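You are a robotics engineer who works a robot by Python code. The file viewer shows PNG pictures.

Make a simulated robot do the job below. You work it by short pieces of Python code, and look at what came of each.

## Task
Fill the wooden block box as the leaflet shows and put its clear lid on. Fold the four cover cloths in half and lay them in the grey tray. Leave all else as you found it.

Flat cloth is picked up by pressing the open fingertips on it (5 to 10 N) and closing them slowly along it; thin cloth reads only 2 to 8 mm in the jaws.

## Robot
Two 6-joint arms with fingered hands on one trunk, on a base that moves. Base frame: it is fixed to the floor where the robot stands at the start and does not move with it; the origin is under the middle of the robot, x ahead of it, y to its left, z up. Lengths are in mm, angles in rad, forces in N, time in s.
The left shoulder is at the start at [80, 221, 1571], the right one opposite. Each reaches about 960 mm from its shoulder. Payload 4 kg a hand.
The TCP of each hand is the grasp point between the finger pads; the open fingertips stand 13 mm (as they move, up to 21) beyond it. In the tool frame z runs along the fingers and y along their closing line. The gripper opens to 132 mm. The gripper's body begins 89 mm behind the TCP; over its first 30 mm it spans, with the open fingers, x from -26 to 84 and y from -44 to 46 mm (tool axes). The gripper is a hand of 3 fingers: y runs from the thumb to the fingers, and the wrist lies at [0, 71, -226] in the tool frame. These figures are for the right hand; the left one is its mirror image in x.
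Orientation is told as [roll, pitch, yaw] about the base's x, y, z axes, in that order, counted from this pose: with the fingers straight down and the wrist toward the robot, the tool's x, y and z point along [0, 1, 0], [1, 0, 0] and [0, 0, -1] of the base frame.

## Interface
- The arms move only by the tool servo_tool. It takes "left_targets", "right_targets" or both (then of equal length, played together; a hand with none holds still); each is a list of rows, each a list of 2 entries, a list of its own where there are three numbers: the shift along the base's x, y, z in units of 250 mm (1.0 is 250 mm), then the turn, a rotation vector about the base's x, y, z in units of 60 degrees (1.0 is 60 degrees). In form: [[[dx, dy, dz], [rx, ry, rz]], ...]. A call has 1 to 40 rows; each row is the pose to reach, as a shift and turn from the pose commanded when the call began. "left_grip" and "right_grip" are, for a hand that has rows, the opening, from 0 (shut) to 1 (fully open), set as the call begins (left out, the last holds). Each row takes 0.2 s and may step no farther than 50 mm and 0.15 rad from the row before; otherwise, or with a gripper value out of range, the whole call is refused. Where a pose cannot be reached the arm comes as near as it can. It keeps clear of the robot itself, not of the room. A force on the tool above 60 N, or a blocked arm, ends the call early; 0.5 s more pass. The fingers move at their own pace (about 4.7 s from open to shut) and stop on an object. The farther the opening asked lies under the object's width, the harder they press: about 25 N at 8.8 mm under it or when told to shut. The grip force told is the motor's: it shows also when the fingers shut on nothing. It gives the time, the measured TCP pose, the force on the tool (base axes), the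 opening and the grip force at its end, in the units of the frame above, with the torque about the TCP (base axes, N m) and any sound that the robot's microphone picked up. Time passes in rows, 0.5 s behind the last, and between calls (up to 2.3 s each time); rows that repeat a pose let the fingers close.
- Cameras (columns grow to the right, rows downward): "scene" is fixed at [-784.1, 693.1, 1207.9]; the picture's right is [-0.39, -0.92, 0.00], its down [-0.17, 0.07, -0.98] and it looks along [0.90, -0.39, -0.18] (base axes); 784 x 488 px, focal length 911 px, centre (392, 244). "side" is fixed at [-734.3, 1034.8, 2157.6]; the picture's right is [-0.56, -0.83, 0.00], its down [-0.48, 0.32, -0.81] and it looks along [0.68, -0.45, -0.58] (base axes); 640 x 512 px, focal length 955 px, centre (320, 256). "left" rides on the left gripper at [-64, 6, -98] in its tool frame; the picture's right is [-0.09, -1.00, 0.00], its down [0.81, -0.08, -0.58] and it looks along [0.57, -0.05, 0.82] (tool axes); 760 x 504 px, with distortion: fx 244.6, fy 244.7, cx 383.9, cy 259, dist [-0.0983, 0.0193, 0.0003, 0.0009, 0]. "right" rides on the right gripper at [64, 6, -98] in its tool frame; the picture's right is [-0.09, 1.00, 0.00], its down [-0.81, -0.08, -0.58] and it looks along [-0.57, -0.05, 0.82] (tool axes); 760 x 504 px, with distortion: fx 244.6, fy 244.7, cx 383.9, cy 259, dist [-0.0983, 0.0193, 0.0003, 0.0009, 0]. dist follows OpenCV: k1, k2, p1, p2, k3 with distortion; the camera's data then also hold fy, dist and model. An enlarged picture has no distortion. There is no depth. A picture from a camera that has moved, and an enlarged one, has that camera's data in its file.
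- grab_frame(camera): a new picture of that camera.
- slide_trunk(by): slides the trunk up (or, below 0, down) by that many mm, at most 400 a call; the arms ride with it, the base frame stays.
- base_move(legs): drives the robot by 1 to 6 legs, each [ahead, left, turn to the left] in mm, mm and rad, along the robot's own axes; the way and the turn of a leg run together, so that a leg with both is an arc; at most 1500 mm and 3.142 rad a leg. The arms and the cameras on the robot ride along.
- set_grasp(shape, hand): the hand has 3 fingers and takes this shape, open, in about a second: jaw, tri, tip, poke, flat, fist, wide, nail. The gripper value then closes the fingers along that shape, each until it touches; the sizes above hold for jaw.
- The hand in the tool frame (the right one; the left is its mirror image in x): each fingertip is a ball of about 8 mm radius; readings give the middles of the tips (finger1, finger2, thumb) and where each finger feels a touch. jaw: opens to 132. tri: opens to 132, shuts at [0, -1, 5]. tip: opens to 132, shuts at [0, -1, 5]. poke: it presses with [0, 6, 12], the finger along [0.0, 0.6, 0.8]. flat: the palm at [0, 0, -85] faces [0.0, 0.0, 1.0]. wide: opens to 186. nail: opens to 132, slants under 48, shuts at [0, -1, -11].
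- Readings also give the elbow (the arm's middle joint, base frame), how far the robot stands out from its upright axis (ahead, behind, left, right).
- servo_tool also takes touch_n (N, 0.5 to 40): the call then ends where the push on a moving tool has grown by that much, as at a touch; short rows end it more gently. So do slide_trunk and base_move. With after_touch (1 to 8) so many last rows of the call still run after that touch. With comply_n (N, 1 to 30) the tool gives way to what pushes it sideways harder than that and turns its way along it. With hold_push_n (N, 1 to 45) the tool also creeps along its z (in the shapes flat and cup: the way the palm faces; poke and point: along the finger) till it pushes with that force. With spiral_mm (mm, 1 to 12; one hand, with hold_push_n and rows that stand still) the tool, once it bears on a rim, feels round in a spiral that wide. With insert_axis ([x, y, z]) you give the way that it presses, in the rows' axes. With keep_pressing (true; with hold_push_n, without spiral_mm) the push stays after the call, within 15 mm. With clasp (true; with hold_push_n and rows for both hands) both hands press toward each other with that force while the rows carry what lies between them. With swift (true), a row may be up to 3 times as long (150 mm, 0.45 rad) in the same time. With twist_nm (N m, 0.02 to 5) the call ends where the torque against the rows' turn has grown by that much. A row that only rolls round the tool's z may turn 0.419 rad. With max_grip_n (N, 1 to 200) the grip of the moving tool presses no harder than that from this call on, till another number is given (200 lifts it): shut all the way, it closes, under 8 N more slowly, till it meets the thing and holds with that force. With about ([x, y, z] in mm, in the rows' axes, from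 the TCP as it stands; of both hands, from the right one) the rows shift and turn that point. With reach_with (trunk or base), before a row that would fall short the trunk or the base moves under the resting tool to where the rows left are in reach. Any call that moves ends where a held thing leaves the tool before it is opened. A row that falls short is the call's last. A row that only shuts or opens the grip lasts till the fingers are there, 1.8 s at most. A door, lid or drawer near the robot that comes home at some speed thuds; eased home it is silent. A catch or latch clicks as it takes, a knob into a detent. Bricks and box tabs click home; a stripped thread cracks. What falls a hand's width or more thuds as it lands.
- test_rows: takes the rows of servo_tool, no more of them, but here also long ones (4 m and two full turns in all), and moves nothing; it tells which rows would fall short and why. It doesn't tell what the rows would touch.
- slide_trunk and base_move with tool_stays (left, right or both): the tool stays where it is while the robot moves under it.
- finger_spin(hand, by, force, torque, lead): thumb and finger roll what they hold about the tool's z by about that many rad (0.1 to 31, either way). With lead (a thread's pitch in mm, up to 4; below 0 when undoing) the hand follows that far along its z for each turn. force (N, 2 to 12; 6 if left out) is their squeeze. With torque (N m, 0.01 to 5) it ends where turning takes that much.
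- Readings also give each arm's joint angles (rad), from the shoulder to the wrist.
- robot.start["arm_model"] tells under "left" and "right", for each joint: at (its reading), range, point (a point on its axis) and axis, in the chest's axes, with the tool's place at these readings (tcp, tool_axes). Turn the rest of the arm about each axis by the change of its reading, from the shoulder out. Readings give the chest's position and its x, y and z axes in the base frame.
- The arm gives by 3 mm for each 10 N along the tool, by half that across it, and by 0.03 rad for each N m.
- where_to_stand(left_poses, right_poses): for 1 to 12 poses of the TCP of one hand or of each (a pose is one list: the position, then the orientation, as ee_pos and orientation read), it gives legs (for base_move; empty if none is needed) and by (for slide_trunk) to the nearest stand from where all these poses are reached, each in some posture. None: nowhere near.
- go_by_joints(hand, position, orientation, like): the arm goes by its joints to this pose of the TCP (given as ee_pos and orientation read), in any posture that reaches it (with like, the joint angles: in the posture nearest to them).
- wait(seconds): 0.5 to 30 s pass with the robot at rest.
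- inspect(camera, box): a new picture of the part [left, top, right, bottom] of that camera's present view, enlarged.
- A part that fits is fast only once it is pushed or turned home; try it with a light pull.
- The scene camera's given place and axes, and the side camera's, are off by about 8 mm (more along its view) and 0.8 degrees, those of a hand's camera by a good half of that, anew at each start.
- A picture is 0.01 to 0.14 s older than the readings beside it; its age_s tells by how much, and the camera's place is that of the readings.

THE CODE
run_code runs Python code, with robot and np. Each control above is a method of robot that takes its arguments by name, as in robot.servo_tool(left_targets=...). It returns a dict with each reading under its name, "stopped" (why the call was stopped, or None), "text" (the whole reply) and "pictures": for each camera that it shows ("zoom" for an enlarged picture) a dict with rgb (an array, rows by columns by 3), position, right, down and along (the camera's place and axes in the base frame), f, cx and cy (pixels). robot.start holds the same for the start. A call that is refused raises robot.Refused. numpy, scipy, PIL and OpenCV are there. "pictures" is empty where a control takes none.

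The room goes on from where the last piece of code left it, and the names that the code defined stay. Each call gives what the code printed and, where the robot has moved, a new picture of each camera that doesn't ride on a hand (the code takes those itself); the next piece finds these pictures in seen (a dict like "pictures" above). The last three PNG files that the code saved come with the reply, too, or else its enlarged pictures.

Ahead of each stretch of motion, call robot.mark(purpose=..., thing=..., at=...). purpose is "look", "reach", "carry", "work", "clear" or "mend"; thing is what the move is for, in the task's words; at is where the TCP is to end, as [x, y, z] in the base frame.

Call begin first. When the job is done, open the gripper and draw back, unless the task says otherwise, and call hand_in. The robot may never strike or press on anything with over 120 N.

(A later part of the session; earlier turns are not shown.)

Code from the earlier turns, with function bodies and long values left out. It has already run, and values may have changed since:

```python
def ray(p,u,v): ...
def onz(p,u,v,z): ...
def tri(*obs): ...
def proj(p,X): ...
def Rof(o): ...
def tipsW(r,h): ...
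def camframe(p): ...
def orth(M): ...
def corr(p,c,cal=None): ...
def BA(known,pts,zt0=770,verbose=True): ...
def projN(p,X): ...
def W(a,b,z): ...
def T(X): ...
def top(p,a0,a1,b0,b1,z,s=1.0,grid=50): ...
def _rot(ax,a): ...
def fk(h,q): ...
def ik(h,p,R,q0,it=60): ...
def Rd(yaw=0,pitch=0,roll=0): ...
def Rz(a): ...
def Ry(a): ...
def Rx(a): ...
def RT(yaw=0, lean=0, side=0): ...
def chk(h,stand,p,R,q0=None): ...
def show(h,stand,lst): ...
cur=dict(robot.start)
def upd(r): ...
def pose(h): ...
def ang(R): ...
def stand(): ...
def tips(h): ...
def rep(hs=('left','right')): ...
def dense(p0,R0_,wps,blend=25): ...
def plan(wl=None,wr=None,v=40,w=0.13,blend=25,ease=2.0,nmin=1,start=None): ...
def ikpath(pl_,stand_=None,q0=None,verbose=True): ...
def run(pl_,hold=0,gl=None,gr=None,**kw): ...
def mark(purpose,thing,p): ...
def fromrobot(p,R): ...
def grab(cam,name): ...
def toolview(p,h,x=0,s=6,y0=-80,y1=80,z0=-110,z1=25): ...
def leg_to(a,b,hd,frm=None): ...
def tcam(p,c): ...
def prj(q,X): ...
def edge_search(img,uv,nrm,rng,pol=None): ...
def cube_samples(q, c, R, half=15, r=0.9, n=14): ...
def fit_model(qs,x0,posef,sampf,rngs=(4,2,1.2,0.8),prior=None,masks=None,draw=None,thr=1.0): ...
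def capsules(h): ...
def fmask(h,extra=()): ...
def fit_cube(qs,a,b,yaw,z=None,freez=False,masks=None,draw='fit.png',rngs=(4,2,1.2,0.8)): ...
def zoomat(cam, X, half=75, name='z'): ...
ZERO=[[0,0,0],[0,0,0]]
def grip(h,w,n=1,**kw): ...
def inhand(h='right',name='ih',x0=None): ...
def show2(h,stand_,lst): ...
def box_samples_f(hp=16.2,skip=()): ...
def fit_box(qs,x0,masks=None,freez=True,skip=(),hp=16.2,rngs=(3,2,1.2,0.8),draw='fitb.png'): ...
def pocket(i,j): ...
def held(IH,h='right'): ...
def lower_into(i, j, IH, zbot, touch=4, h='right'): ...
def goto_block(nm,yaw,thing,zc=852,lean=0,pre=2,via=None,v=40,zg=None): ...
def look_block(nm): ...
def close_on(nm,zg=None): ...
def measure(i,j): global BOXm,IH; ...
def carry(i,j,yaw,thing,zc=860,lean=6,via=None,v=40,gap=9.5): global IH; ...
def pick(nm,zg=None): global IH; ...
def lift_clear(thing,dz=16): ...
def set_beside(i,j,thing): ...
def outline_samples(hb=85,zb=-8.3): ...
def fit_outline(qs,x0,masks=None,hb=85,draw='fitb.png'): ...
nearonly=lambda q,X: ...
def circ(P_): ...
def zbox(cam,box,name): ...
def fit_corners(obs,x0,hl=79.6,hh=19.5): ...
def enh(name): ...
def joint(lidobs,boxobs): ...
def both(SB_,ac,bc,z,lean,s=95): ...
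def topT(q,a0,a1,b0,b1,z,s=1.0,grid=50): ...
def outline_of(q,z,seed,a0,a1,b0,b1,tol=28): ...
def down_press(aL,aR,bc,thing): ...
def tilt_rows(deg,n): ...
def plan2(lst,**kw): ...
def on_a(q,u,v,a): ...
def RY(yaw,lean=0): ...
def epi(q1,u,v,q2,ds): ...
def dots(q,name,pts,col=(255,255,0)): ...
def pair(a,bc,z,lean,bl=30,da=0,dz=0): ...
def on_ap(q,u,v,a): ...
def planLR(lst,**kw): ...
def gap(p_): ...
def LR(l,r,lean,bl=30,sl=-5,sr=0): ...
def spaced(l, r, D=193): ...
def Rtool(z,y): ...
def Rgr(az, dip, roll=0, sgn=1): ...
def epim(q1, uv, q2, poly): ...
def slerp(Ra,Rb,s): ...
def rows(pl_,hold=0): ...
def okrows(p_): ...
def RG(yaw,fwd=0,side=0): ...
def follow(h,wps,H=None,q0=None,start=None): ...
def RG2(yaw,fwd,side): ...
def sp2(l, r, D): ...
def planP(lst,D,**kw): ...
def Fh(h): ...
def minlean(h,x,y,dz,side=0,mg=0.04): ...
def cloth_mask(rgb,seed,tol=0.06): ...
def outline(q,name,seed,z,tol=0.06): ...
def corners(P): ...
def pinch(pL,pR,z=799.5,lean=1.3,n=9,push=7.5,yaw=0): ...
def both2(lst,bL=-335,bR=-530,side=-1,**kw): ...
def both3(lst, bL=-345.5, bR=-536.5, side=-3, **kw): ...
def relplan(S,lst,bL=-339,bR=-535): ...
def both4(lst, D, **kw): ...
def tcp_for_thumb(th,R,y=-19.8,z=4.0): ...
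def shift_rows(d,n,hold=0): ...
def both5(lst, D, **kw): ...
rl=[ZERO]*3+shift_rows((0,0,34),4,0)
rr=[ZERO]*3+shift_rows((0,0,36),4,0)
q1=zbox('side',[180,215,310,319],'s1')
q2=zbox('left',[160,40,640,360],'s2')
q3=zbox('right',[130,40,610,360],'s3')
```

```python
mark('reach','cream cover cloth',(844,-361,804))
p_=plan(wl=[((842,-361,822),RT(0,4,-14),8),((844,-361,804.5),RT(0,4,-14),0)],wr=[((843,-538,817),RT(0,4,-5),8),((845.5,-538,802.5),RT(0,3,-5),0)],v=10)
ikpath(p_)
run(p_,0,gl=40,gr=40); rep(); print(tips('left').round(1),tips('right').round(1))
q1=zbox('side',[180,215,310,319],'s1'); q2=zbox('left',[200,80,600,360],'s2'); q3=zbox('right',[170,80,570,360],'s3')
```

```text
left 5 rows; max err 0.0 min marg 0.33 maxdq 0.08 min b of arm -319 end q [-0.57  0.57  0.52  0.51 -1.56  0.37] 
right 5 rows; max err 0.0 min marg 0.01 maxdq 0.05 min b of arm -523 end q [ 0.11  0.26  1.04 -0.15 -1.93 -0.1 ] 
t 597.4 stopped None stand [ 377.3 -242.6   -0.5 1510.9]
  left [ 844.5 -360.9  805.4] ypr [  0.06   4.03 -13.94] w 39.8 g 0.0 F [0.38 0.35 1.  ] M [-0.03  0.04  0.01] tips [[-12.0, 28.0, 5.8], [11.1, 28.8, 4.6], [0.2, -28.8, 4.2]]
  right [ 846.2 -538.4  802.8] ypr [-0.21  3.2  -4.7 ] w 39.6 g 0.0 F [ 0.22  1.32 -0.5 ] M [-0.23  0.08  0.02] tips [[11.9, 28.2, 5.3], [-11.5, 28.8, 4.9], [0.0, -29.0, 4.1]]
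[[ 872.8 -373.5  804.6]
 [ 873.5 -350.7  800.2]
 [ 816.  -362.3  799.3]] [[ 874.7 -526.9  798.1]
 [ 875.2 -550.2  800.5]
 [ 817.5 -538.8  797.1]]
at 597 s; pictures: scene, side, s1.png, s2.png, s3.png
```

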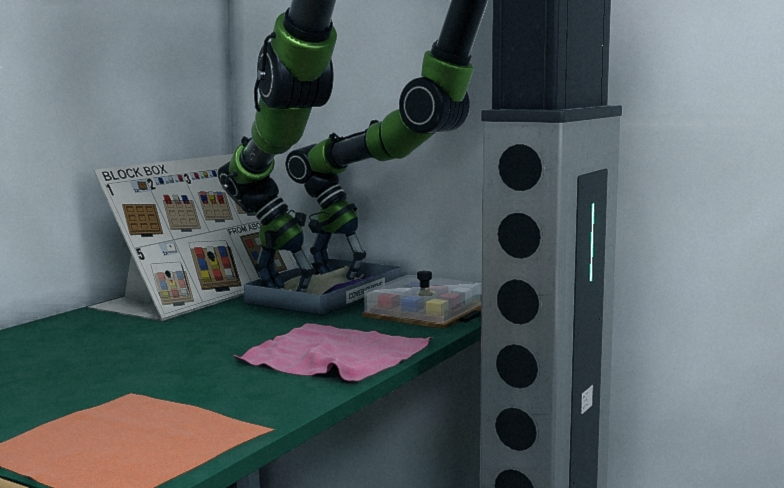

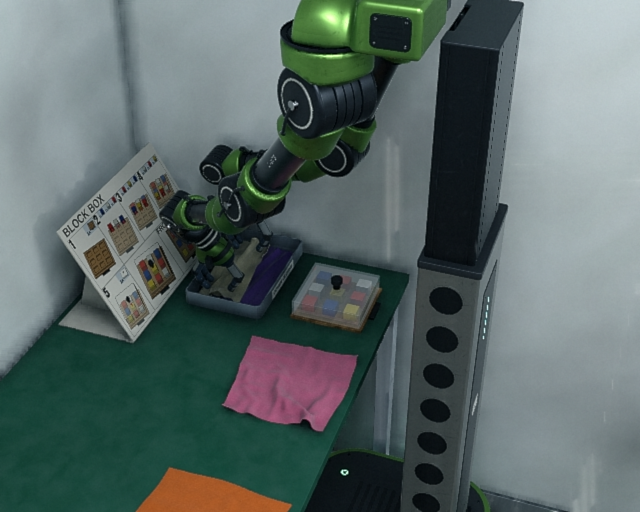

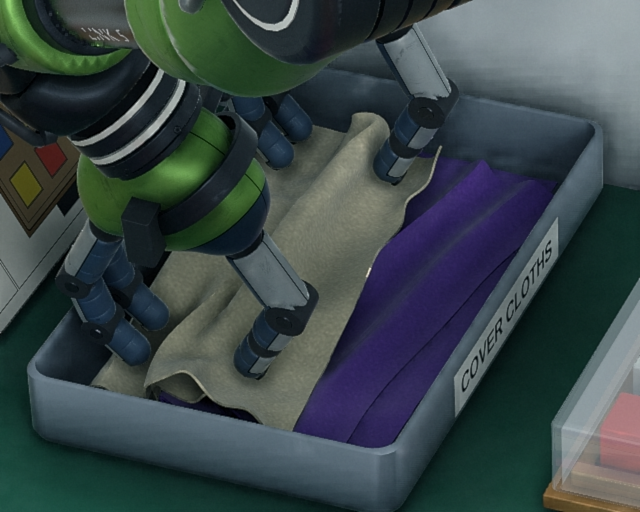

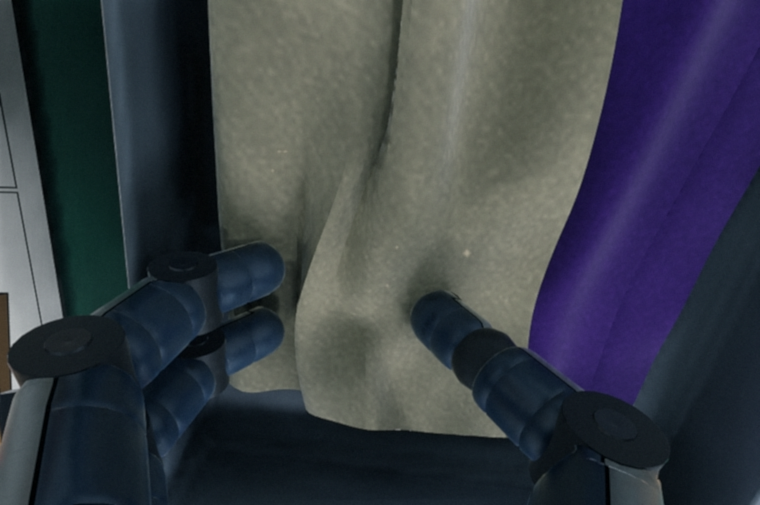

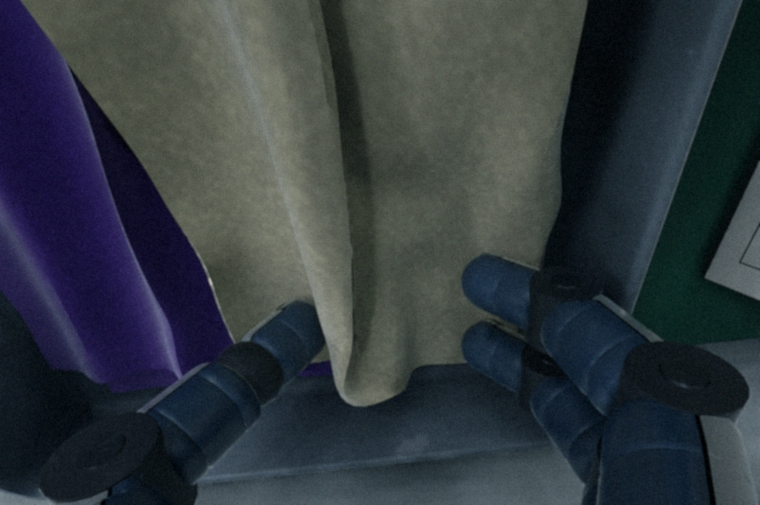

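```python
mark('work','cream cover cloth',(831,-361,803))
rl=[ZERO]*4+shift_rows((-12,0,0),6,1); rr=[ZERO]*4+shift_rows((-14,0,0),6,1)
upd(robot.servo_tool(left_targets=rl,right_targets=rr,left_grip=88/132,right_grip=92/132,hold_push_n=2.2))
rep(); print(tips('left').round(1),tips('right').round(1))
q1=zbox('side',[180,215,310,319],'s1'); q2=zbox('left',[200,80,600,360],'s2'); q3=zbox('right',[170,80,570,360],'s3')
```

```text
t 602.3 stopped None stand [ 377.3 -242.5   -0.5 1510.9]
  left [ 832.6 -361.4  802.1] ypr [  0.06   4.03 -13.94] w 38.2 g 0.3 F [1.04 0.24 0.9 ] M [-0.09  0.01  0.02] tips [[-10.9, 24.0, 5.0], [12.2, 25.3, 5.0], [0.2, -29.9, 4.2]]
  right [ 831.7 -538.4  801.5] ypr [-0.18  2.92 -4.7 ] w 70.3 g 0.6 F [1.56 1.46 2.2 ] M [-0.15  0.17 -0.02] tips [[11.6, 45.0, 6.3], [-12.2, 41.5, 5.1], [-0.3, -43.5, 3.3]]
[[ 856.9 -372.8  801.5]
 [ 858.2 -350.3  796. ]
 [ 803.1 -362.8  796. ]] [[ 877.  -527.3  796.6]
 [ 873.4 -550.9  799.5]
 [ 788.5 -539.   796. ]]
at 602 s; pictures: scene, side, s1.png, s2.png, s3.png
```

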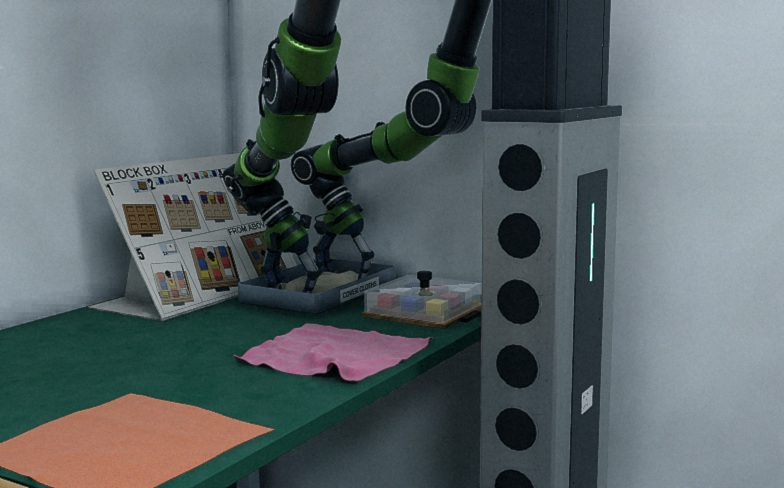

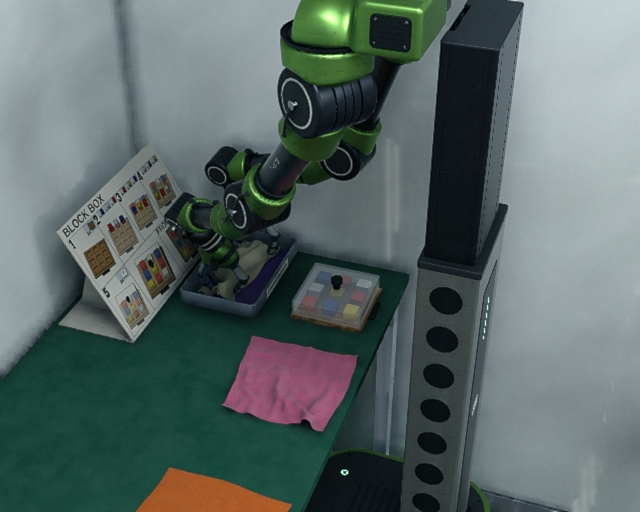

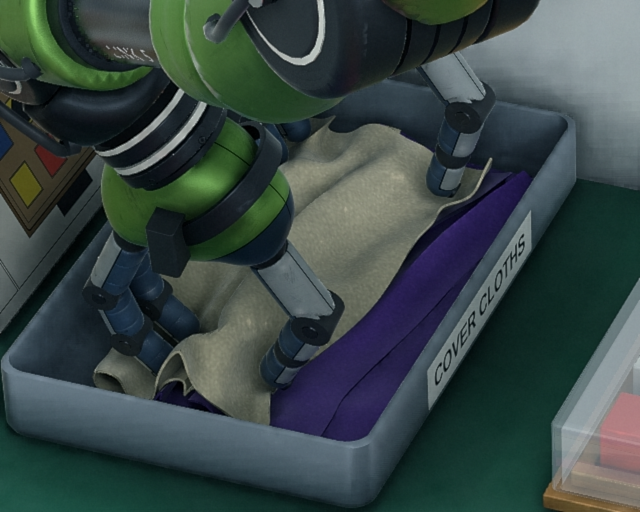

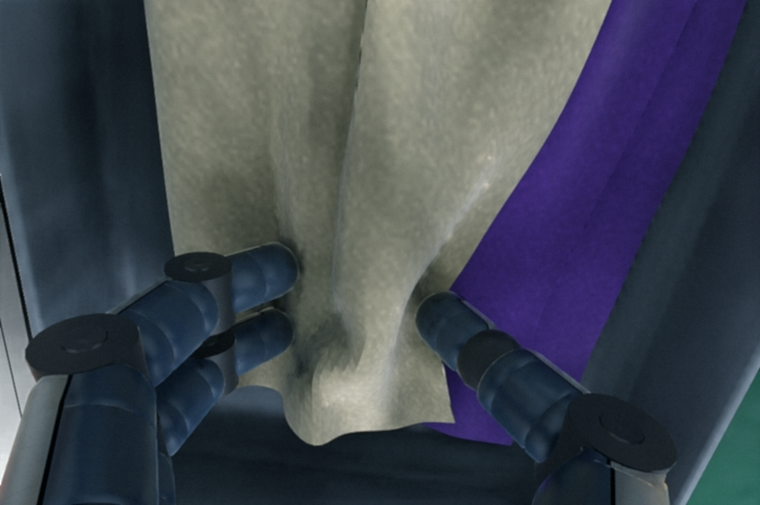

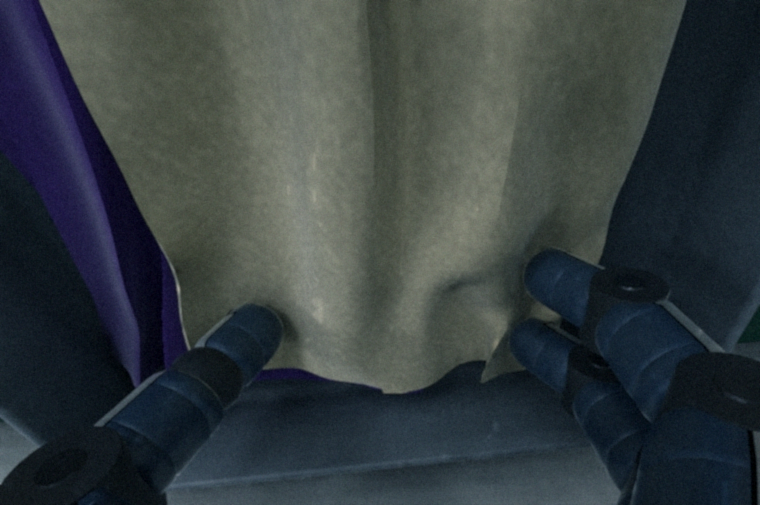

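```python
print(cur['text'][-700:])
old=[(32,368),(395,448),(600,125)]; new=[(4,360),(366,440),(572,116)]
for o,n in zip(old,new): print(onz(q1,*o,821.5).round(1),onz(q1,*n,821.5).round(1))
q4=zbox('scene',[225,215,405,327],'s4')
grab('left','s5'); grab('right','s6')
```

```text
force: [0.4, 2.1, 2.2]
right_torque: [-0.22, 0.05, -0.02]
right_width: 70.3
right_grasp_force: 0.6
right_shape: jaw
right_fingertips: [[11.6, 45.0, 6.3], [-12.2, 41.5, 5.1], [-0.3, -43.5, 3.3]]
right_joint angles: [0.12, 0.208, 0.0, 1.114, -0.152, -1.955, -0.108]
right_elbow: [741.0, -52.0, 1152.0]
left joints allow a turn about the tool's z of: [3.491, -2.269]
right joints allow a turn about the tool's z of: [3.142, -2.793]
trunk travel left (down, up): [-764.0, 76.0]
robot x, y, heading: [447.8, 25.9, 0.621]
stands out: [580.0, 290.0, 320.0, 320.0]
chest position: [450.2, 26.8, 1510.9]
chest axes: [[0.8122, 0.5834, -0.0025], [-0.5834, 0.8122, 0.0007], [0.0024, 0.0008, 1.0]]
stops so far: 1
[ 897.8 -295.1  821.5] [ 913.  -296.2  821.5]
[ 713.1 -297.   821.5] [ 728.  -297.9  821.5]
[ 717.4 -577.   821.5] [ 733.7 -579.8  821.5]
at 602 s; pictures: s4.png, s5.png, s6.png
```

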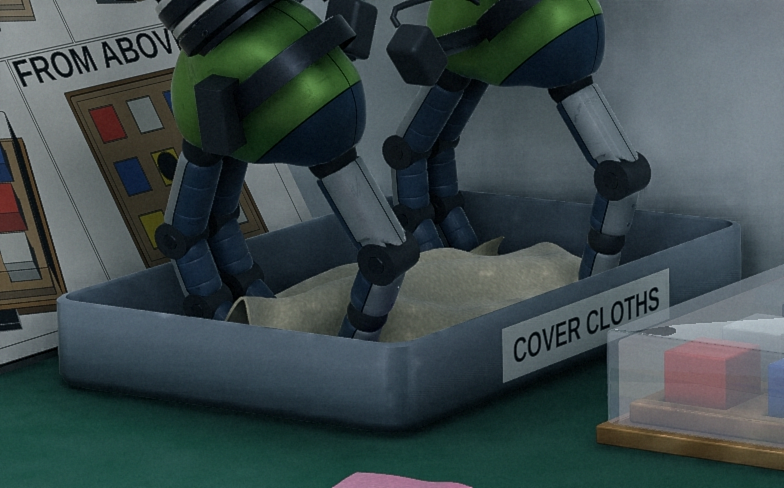

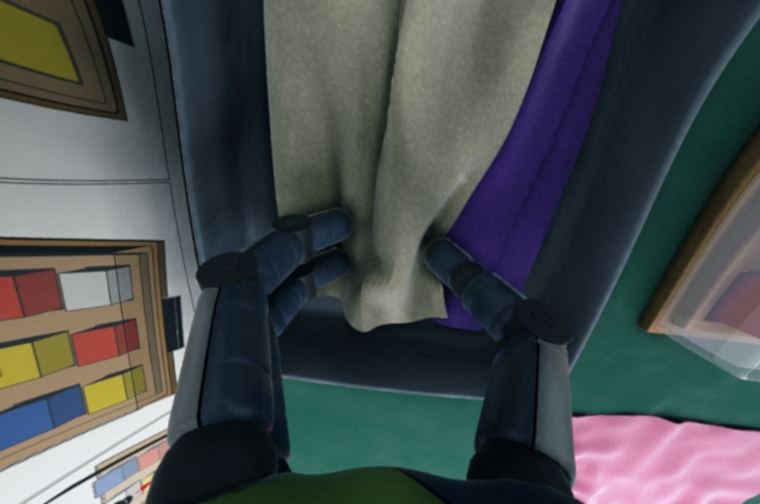

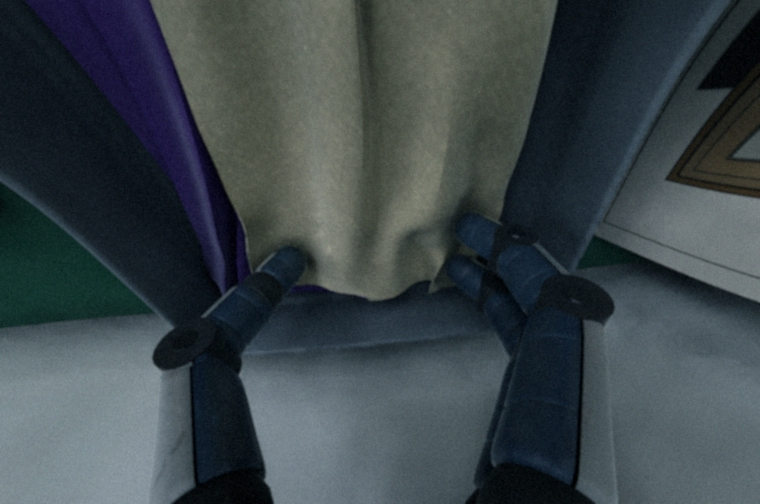

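```python
mark('clear','cream cover cloth',(826,-355,862))
pl,Rl=pose('left'); pr,Rr=pose('right')
p_=plan(wl=[(pl+[0,0,20],RT(0,6,-14),8),((824,-352,866),RT(0,17,-12),0)],wr=[(pr+[0,0,20],RT(0,6,-5),8),((824,-538,866),RT(0,17,-5),0)],v=22)
ikpath(p_)
for h in p_: p_[h]=[pose(h)]*3+p_[h]
run(p_,0,gl=42,gr=66); rep(); print(tips('left').round(1),tips('right').round(1))
q1=zbox('side',[172,215,302,319],'s1'); q2=zbox('left',[200,60,600,380],'s2'); q3=zbox('right',[170,60,570,380],'s3')
```

```text
left 5 rows; max err 0.0 min marg 0.29 maxdq 0.24 min b of arm -320 end q [-0.65  0.23  1.28  0.41 -1.71  0.63] 
right 5 rows; max err 0.0 min marg 0.02 maxdq 0.18 min b of arm -524 end q [ 0.14 -0.02  1.6  -0.15 -1.97 -0.16] 
t 604.5 stopped stopped in row 7 (right hand): the held thing left the tool; the commanded pose is now the measured one stand [ 377.3 -242.5   -0.5 1510.9]
  left [ 828.5 -356.   848.6] ypr [ -0.38  12.55 -12.9 ] w 40.8 g 0.1 F [0.04 0.22 0.5 ] M [-0.04 -0.01  0.03] tips [[-11.8, 29.2, 4.6], [12.5, 28.6, 5.3], [0.2, -29.9, 4.2]]
  right [ 828.  -538.4  847.9] ypr [-0.06 12.94 -5.26] w 65.4 g 0.1 F [ 0.42  1.43 -0.7 ] M [-0.25  0.06 -0.04] tips [[11.7, 41.3, 5.3], [-12.5, 39.9, 4.7], [-0.4, -41.7, 3.4]]
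[[ 857.9 -367.3  853.1]
 [ 857.7 -343.8  846.9]
 [ 800.3 -358.   838.2]] [[ 869.5 -526.4  850.9]
 [ 867.9 -550.5  853.4]
 [ 788.1 -539.9  835.3]]
at 604 s; pictures: scene, side, s1.png, s2.png, s3.png
```

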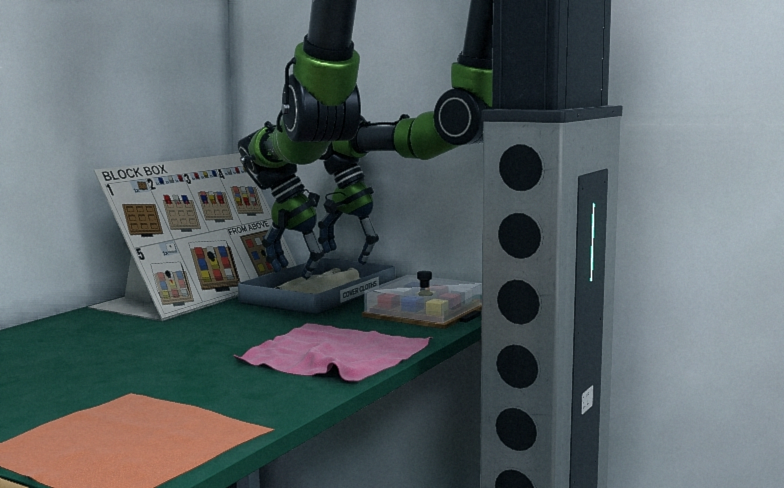

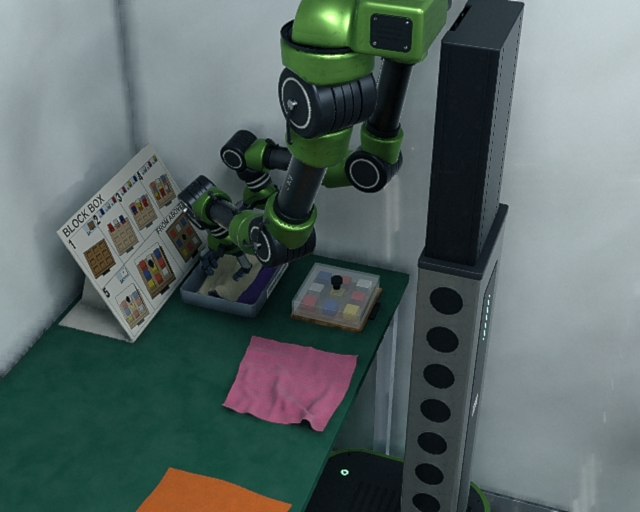

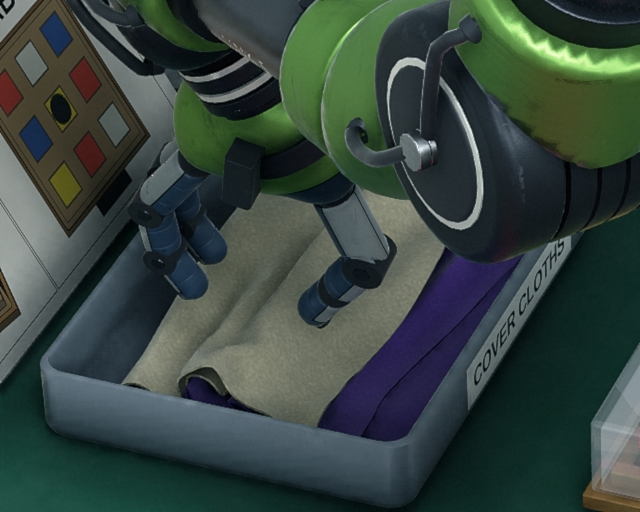

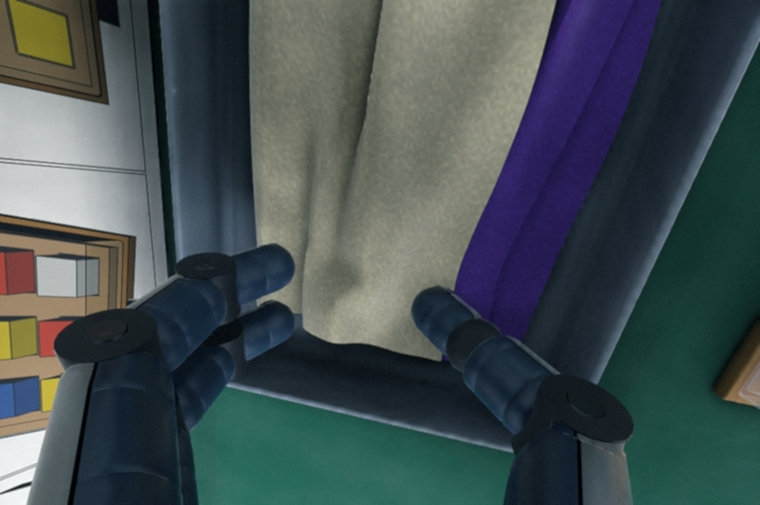

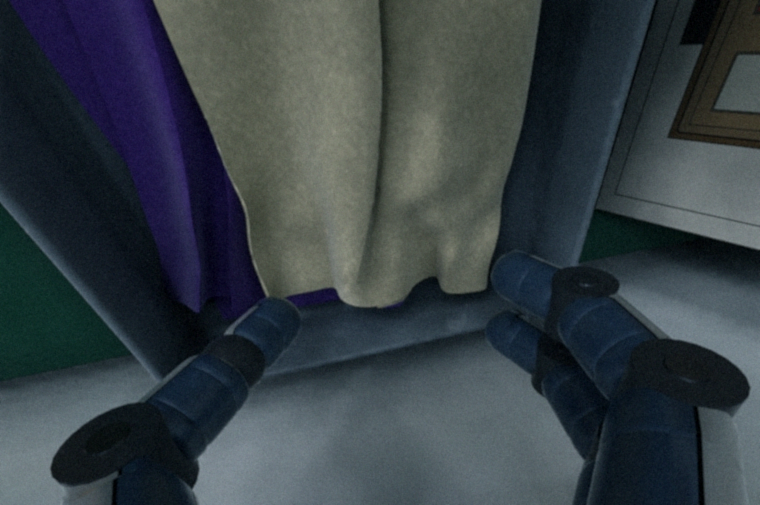

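```python
for uv in [(250,10),(255,200),(262,300),(555,5),(520,130),(465,260),(440,358),(310,340)]:
    print('L cream',uv,onz(q2,*uv,793).round(0))
for uv in [(492,320),(530,215),(600,60),(630,10),(527,338),(570,230),(655,20)]:
    print('L purple',uv,onz(q2,*uv,789).round(0))
for uv in [(155,5),(205,130),(245,215),(268,297),(540,10),(505,190),(487,290),(350,305)]:
    print('R cream',uv,onz(q3,*uv,794).round(0))
for uv in [(20,10),(120,160),(175,300),(198,312),(228,322)]:
    print('R purple',uv,onz(q3,*uv,790).round(0))
for uv in [(123,383),(316,425),(360,435),(405,440),(200,370),(190,392)]:
    print('S',uv,onz(q1,*uv,790).round(0))
q4=zbox('scene',[230,230,400,320],'s4')
q5=zbox('side',[190,280,260,315],'s5'); enh('s5')
q6=zbox('right',[170,110,400,290],'s6'); enh('s6')
```

```text
L cream (250, 10) [ 897. -456.  793.]
L cream (255, 200) [ 893. -381.  793.]
L cream (262, 300) [ 887. -329.  793.]
L cream (555, 5) [ 780. -465.  793.]
L cream (520, 130) [ 780. -425.  793.]
L cream (465, 260) [ 787. -370.  793.]
L cream (440, 358) [ 787. -317.  793.]
L cream (310, 340) [ 858. -311.  793.]
L purple (492, 320) [ 766. -342.  789.]
L purple (530, 215) [ 764. -394.  789.]
L purple (600, 60) [ 758. -452.  789.]
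L purple (630, 10) [ 753. -467.  789.]
L purple (527, 338) [ 747. -336.  789.]
L purple (570, 230) [ 746. -390.  789.]
L purple (655, 20) [ 744. -465.  789.]
R cream (155, 5) [ 778. -454.  794.]
R cream (205, 130) [ 778. -485.  794.]
R cream (245, 215) [ 780. -516.  794.]
R cream (268, 297) [ 776. -556.  794.]
R cream (540, 10) [ 895. -462.  794.]
R cream (505, 190) [ 890. -522.  794.]
R cream (487, 290) [ 887. -577.  794.]
R cream (350, 305) [ 813. -569.  794.]
R purple (20, 10) [ 743. -453.  790.]
R purple (120, 160) [ 746. -492.  790.]
R purple (175, 300) [ 737. -551.  790.]
R purple (198, 312) [ 743. -559.  790.]
R purple (228, 322) [ 753. -568.  790.]
S (123, 383) [ 890. -329.  790.]
S (316, 425) [ 789. -331.  790.]
S (360, 435) [ 767. -331.  790.]
S (405, 440) [ 745. -335.  790.]
S (200, 370) [ 859. -351.  790.]
S (190, 392) [ 857. -334.  790.]
at 604 s; pictures: s4.png, s5.png, s6.png
```

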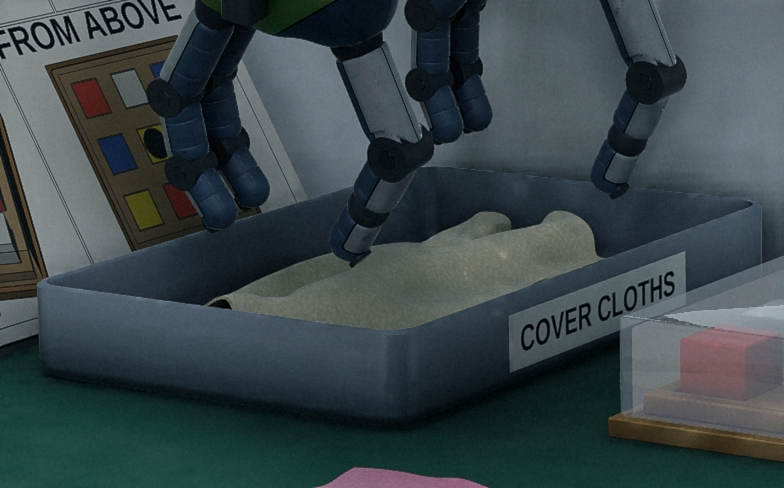

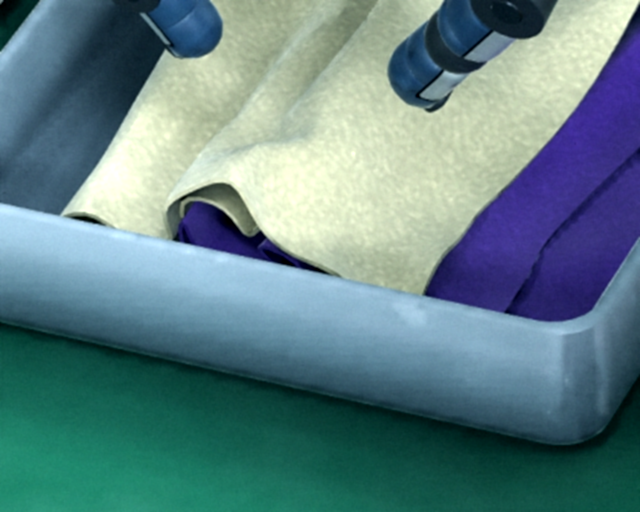

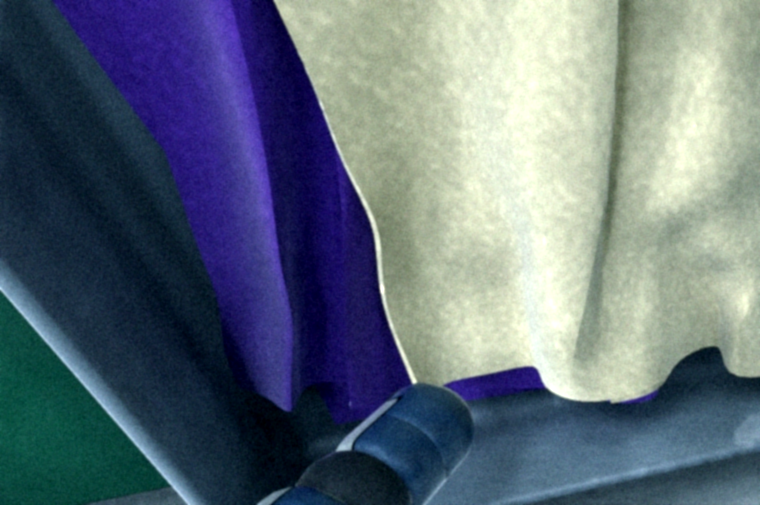

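```python
def seq(st,lst,bl=404,br=201,sl=0,sr=0):
    start={'left':(np.array([lst[0][0],bl,lst[0][1]]),RT(0,lst[0][2],sl)),'right':(np.array([lst[0][0],br,lst[0][1]]),RT(0,lst[0][2],sr))}
    wl=[((a,bl,z),RT(0,l,sl),0) for a,z,l in lst[1:]]; wr=[((a,br,z),RT(0,l,sr),0) for a,z,l in lst[1:]]
    return plan(wl=wl,wr=wr,start=start,v=30)
for sa in (-20,25,70):
  for H in (1511,1550):
    print(sa,H)
    p_=seq(None,[(450,920,45),(455,765,45),(405,765,45),(423,790,62),(440,900,55),(sa+400,1075,47)])
    ikpath(p_,(sa,302,0,H))
sc=grab('scene','s1'); sd=grab('side','s2'); tc=tcam(sc,'scene'); td=tcam(sd,'side')
print(onz(tc,273,430,783),onz(tc,131,394,783),onz(td,169,468,783),onz(td,290,508,783))
```

```text
-20 1511
left 21 rows; max err 0.0 min marg 0.02 maxdq 0.70 min b of arm 404 end q [-0.53 -0.32  2.41 -0.07 -1.99  0.5 ] 
right 21 rows; max err 0.0 min marg 0.02 maxdq 0.54 min b of arm 36 end q [-0.53 -0.32  2.41 -0.07 -1.99  0.5 ] 
-20 1550
left 21 rows; max err 0.0 min marg 0.15 maxdq 0.58 min b of arm 404 end q [-0.53 -0.36  2.32 -0.06 -1.85  0.51] 
right 21 rows; max err 0.0 min marg 0.15 maxdq 0.55 min b of arm 32 end q [-0.53 -0.36  2.32 -0.06 -1.86  0.51] 
25 1511
left 21 rows; max err 0.0 min marg 0.02 maxdq 0.79 min b of arm 404 end q [-0.53 -0.32  2.41 -0.07 -1.99  0.5 ] 
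right 21 rows; max err 0.0 min marg 0.02 maxdq 0.61 min b of arm 17 end q [-0.53 -0.32  2.41 -0.07 -1.99  0.5 ] 
25 1550
left 21 rows; max err 0.0 min marg 0.15 maxdq 0.67 min b of arm 404 end q [-0.53 -0.36  2.32 -0.06 -1.85  0.51] 
right 21 rows; max err 0.0 min marg 0.15 maxdq 0.62 min b of arm 21 end q [-0.53 -0.36  2.32 -0.06 -1.86  0.51] 
70 1511
left 21 rows; max err 0.0 min marg 0.02 maxdq 0.87 min b of arm 404 end q [-0.53 -0.32  2.41 -0.07 -1.99  0.5 ] 
right 21 rows; max err 0.0 min marg 0.02 maxdq 0.70 min b of arm -17 end q [-0.53 -0.32  2.41 -0.07 -1.99  0.5 ] 
70 1550
left 21 rows; max err 0.0 min marg 0.15 maxdq 0.74 min b of arm 404 end q [-0.53 -0.36  2.32 -0.06 -1.85  0.51] 
right 21 rows; max err 0.0 min marg 0.15 maxdq 0.71 min b of arm -7 end q [-0.53 -0.36  2.32 -0.06 -1.86  0.51] 
[451.82 184.39 783.  ] [703.16 178.95 783.  ] [704.19 179.09 783.  ] [451.83 190.66 783.  ]
at 604 s; pictures: s1.png, s2.png
```

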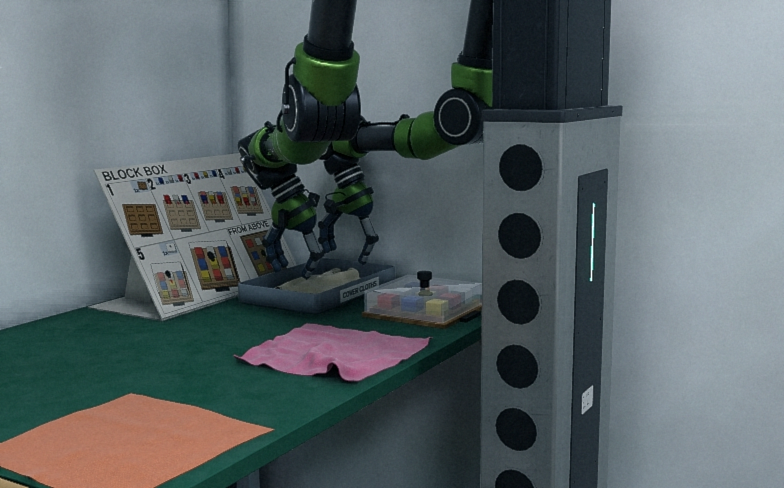

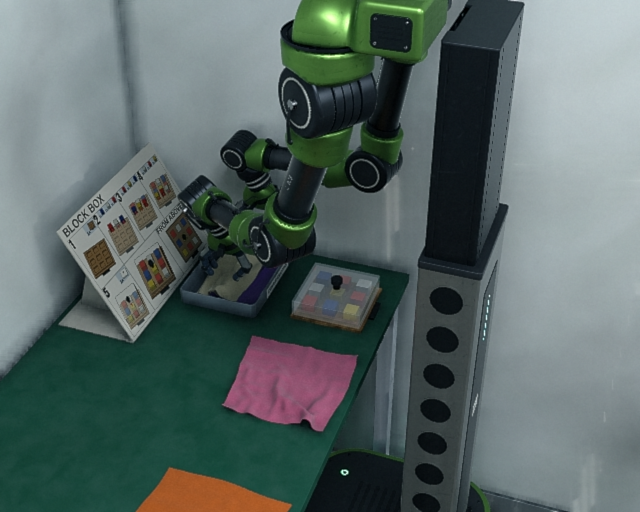

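```python
mark('reach','orange cover cloth',(440,404,910))
p_=plan(wl=[((826,-330,895),RT(0,26,-9),25),((817,-141,910),RT(0,45,0),0)],wr=[((826,-515,895),RT(0,26,-3),25),((817,-344,910),RT(0,45,0),0)],v=42)
ok,_=ikpath(p_); gap(p_)
if ok:
    run(p_,0,gl=84,gr=84); rep()
    if cur['stopped'] is None:
        upd(robot.base_move(legs=[leg_to(0,305,0)])); rep()
        L=tcam(grab('left','s1'),'left'); R_=tcam(grab('right','s2'),'right')
```

```text
left 9 rows; max err 0.0 min marg 0.29 maxdq 0.15 min b of arm -316 end q [-0.44 -0.29  1.9  -0.04 -1.54  0.45] 
right 9 rows; max err 0.0 min marg 0.04 maxdq 0.13 min b of arm -521 end q [-0.45 -0.28  1.89 -0.04 -1.54  0.45] 
gap [183. 184. 185. 189. 192. 196. 199. 202. 203.]
t 607.4 stopped None stand [ 377.3 -242.6   -0.5 1510.9]
  left [ 816.2 -140.1  910.1] ypr [-0.08 44.98 -0.06] w 85.3 g 0.1 F [-0.99 -2.37 -0.1 ] M [ 0.23 -0.16  0.27] tips [[-11.9, 49.9, 5.8], [11.5, 49.7, 7.2], [-0.1, -51.5, 5.7]]
  right [ 816.3 -343.2  910.3] ypr [-0.05 45.09  0.05] w 84.1 g 0.1 F [ 1.68  2.98 -1.1 ] M [-0.43  0.11 -0.31] tips [[11.9, 50.9, 5.9], [-11.8, 49.3, 4.3], [-0.3, -50.8, 3.9]]
t 611.3 stopped None stand [  -2.3  304.    -0.  1510.9]
  left [438.2 407.1 909.9] ypr [ 0.08 44.98  0.06] w 85.3 g 0.1 F [-1.23 -2.2  -0.6 ] M [ 0.2  -0.2   0.25] tips [[-11.9, 49.9, 5.8], [11.5, 49.7, 7.2], [-0.1, -51.5, 5.7]]
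  right [438.9 204.4 910.1] ypr [ 0.09 44.98  0.19] w 84.1 g 0.1 F [ 1.71  3.21 -0.7 ] M [-0.46  0.16 -0.33] tips [[11.9, 50.9, 5.9], [-11.8, 49.3, 4.3], [-0.3, -50.8, 3.9]]
at 611 s; pictures: scene, side, s1.png, s2.png
```

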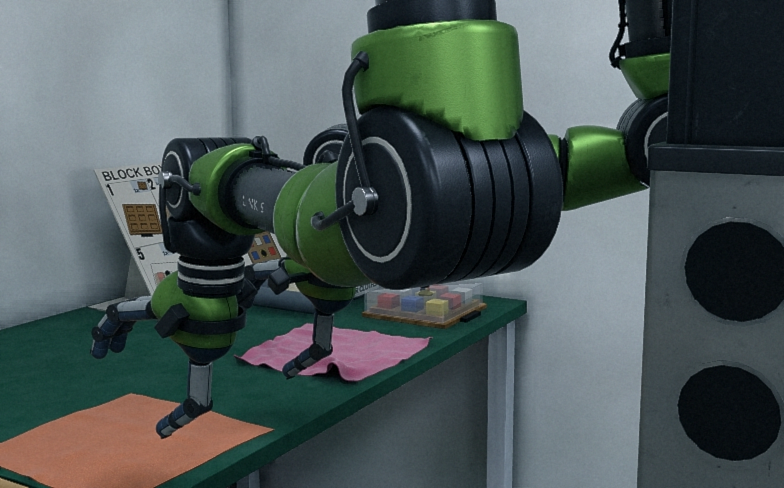

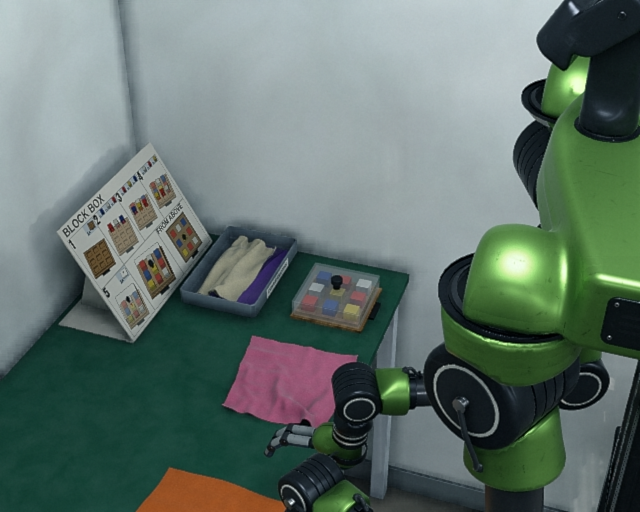

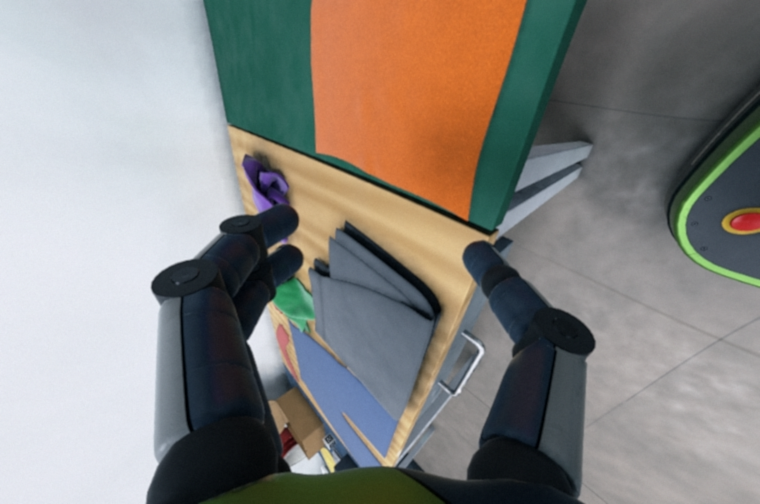

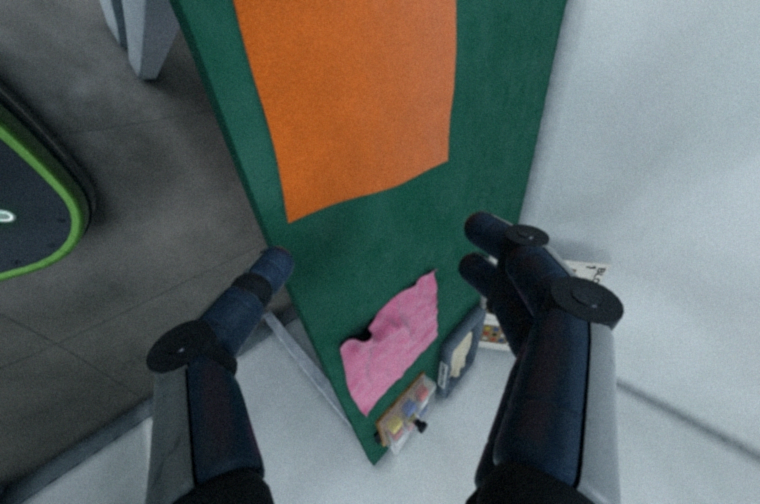

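```python
q1=zbox('left',[420,0,620,260],'s1'); q2=zbox('right',[170,0,370,260],'s2')
for uv in [(468,220),(474,180),(490,125),(510,60),(526,3),(316,152),(312,10)]:
    print('L cloth',uv,onz(L,*uv,783).round(1))
for uv in [(288,222),(280,180),(262,110),(245,50),(233,3),(448,161),(457,5),(350,200)]:
    print('R cloth',uv,onz(R_,*uv,783).round(1))
for n in ('s1','s2'): enh(n)
```

```text
L cloth (468, 220) [452.1 429.6 783. ]
L cloth (474, 180) [457.7 394.2 783. ]
L cloth (490, 125) [457.7 350.9 783. ]
L cloth (510, 60) [456.5 308.8 783. ]
L cloth (526, 3) [456.8 278.8 783. ]
L cloth (316, 152) [703.1 423.8 783. ]
L cloth (312, 10) [704.1 260.5 783. ]
R cloth (288, 222) [447.3 183.7 783. ]
R cloth (280, 180) [451.7 219.9 783. ]
R cloth (262, 110) [453.7 270.9 783. ]
R cloth (245, 50) [453.7 306.7 783. ]
R cloth (233, 3) [454.6 330.  783. ]
R cloth (448, 161) [698.2 178.3 783. ]
R cloth (457, 5) [704.2 355.1 783. ]
R cloth (350, 200) [516.5 179.6 783. ]
at 611 s; pictures: s1.png, s2.png
```

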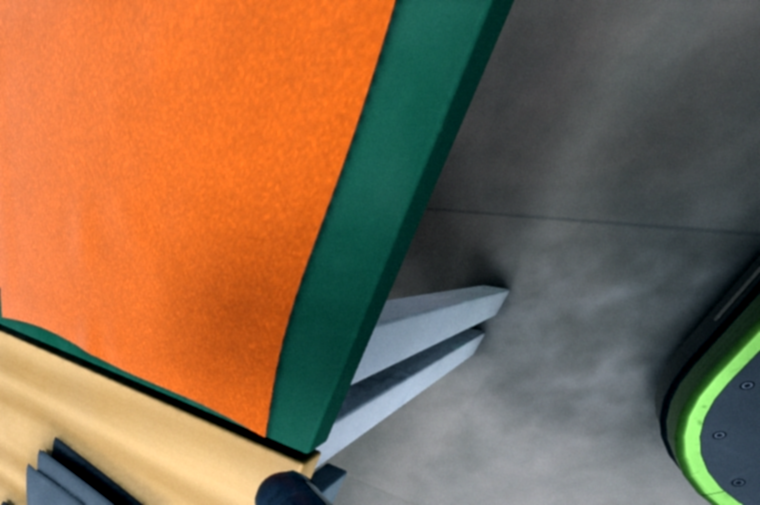

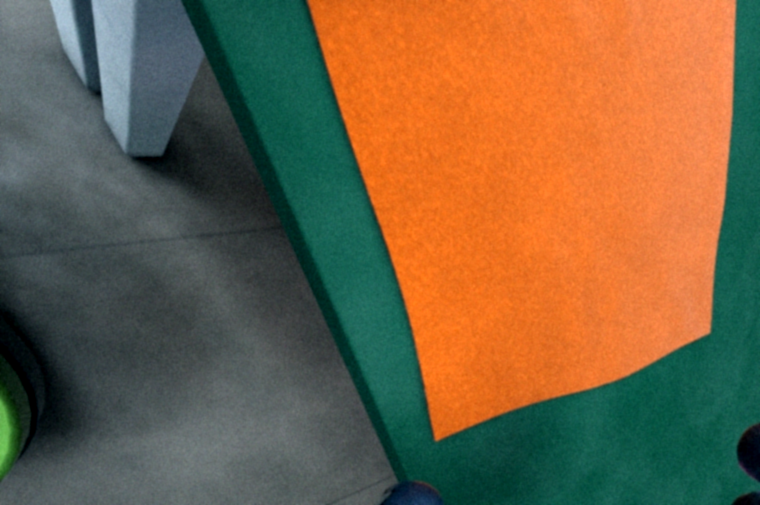

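```python
for uv in [(491,3),(425,160),(370,300),(311,450)]: print('L edge',uv,onz(q1,*uv,782.3).round(1))
for uv in [(511,3),(445,160),(386,300),(326,440)]: print('L lower',uv,[onz(q1,*uv,z).round(1) for z in (760,750)])
for uv in [(201,3),(265,150),(328,300),(400,470)]: print('R edge',uv,onz(q2,*uv,782.3).round(1))
for uv in [(268,436),(282,350),(330,210),(394,3)]: print('L cloth',uv,onz(q1,*uv,783.3).round(1))
for uv in [(436,440),(415,340),(370,200),(306,3)]: print('R cloth',uv,onz(q2,*uv,783.3).round(1))
print('leg',onz(q1,508,290,0).round(),onz(q1,483,286,0).round(),onz(q2,130,156,0).round(),onz(q2,163,155,0).round(),onz(q2,105,120,0).round())
print('bench corner',[onz(q1,318,452,z).round() for z in (780,770,750)])
```

```text
L edge (491, 3) [429.1 280.1 782.3]
L edge (425, 160) [429.7 315.8 782.3]
L edge (370, 300) [429.  359.7 782.3]
L edge (311, 450) [427.9 427.6 782.3]
L lower (511, 3) [array([429.6, 274.2, 760. ]), array([432.1, 271.3, 750. ])]
L lower (445, 160) [array([429.3, 313.1, 760. ]), array([431.8, 311.9, 750. ])]
L lower (386, 300) [array([428.9, 360.7, 760. ]), array([431.4, 361.7, 750. ])]
L lower (326, 440) [array([428.8, 428.9, 760. ]), array([431.3, 432.9, 750. ])]
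R edge (201, 3) [426.1 328.1 782.3]
R edge (265, 150) [426.5 296.4 782.3]
R edge (328, 300) [426.3 251.9 782.3]
R edge (400, 470) [426.3 175.1 782.3]
L cloth (268, 436) [450.7 429.2 783.3]
L cloth (282, 350) [457.7 386.9 783.3]
L cloth (330, 210) [456.3 332.  783.3]
L cloth (394, 3) [457.1 277.1 783.3]
R cloth (436, 440) [447.8 182.9 783.3]
R cloth (415, 340) [453.8 230.6 783.3]
R cloth (370, 200) [454.2 281.8 783.3]
R cloth (306, 3) [454.4 331.4 783.3]
leg [450. 386.   0.] [485. 386.   0.] [448. 385.   0.] [484. 385.   0.] [443. 421.   0.]
bench corner [array([425., 428., 780.]), array([428., 432., 770.]), array([433., 441., 750.])]
at 611 s; pictures: none, as the robot has not moved
```

```python
mark('reach','orange cover cloth',(452,406,759))
p_=plan(wl=[((434,406.5,792),RT(0,45,0),14),((453,406.5,767),RT(0,45,0),0)],wr=[((434,204.5,792),RT(0,45,0),14),((450,204.5,767),RT(0,45,0),0)],v=32)
ok,_=ikpath(p_)
run(p_); rep(); print(tips('left').round(1),tips('right').round(1))
if cur['stopped'] is None:
    upd(robot.servo_tool(left_targets=shift_rows((0,0,-12),8),right_targets=shift_rows((0,0,-12),8),touch_n=3)); rep(); print(tips('left').round(1),tips('right').round(1))
q1=zbox('left',[230,100,630,400],'s1'); q2=zbox('right',[130,100,530,400],'s2'); q3=zbox('scene',[0,340,300,488],'s3')
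```

```text
left 7 rows; max err 0.0 min marg 0.49 maxdq 0.12 min b of arm 406 end q [-0.42 -0.14  1.34 -0.04 -1.12  0.44] 
right 7 rows; max err 0.0 min marg 0.49 maxdq 0.12 min b of arm 55 end q [-0.43 -0.15  1.35 -0.04 -1.12  0.45] 
t 613.2 stopped None stand [  -2.3  304.2   -0.  1510.9]
  left [451.9 407.5 767.6] ypr [-0.03 44.98 -0.11] w 85.3 g 0.1 F [-0.75 -2.05  0.2 ] M [ 0.19 -0.06  0.25] tips [[-11.9, 49.9, 5.8], [11.5, 49.7, 7.2], [-0.1, -51.5, 5.7]]
  right [448.9 205.3 767.7] ypr [ 0.03 45.09  0.1 ] w 84.1 g 0.1 F [ 1.59  3.54 -0.5 ] M [-0.49  0.16 -0.35] tips [[11.9, 50.9, 5.9], [-11.8, 49.3, 4.3], [-0.3, -50.8, 3.9]]
[[491.3 395.6 798.8]
 [492.2 419.  797.6]
 [419.5 407.3 727.2]] [[489.  217.2 799.6]
 [486.7 193.5 799.6]
 [415.8 205.  729. ]]
t 615.6 stopped stopped in row 8 (left hand): the force on the tool changed by as much as was asked; the commanded pose now lies on the row's line, as far along as the tool got stand [  -2.3  304.2   -0.  1510.9]
  left [452.1 407.4 757.1] ypr [-0.03 45.09 -0.11] w 85.3 g 0.0 F [-1.24 -2.56  1.1 ] M [ 0.26 -0.19  0.28] tips [[-12.4, 50.7, 5.4], [12.8, 49.9, 4.4], [-0.1, -51.5, 5.7]]
  right [449.5 205.7 757.1] ypr [ 0.2  45.21  0.22] w 84.6 g 0.1 F [ 1.11  3.4  -0.2 ] M [-0.44  0.09 -0.32] tips [[11.9, 50.9, 5.9], [-11.9, 50.4, 4.5], [-0.3, -50.8, 3.9]]
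[[491.7 395.  789.2]
 [490.5 420.2 789.3]
 [419.8 407.2 716.6]] [[489.6 217.6 789.1]
 [488.3 193.8 789.7]
 [416.5 205.4 718.3]]
at 616 s; pictures: scene, side, s1.png, s2.png, s3.png
```

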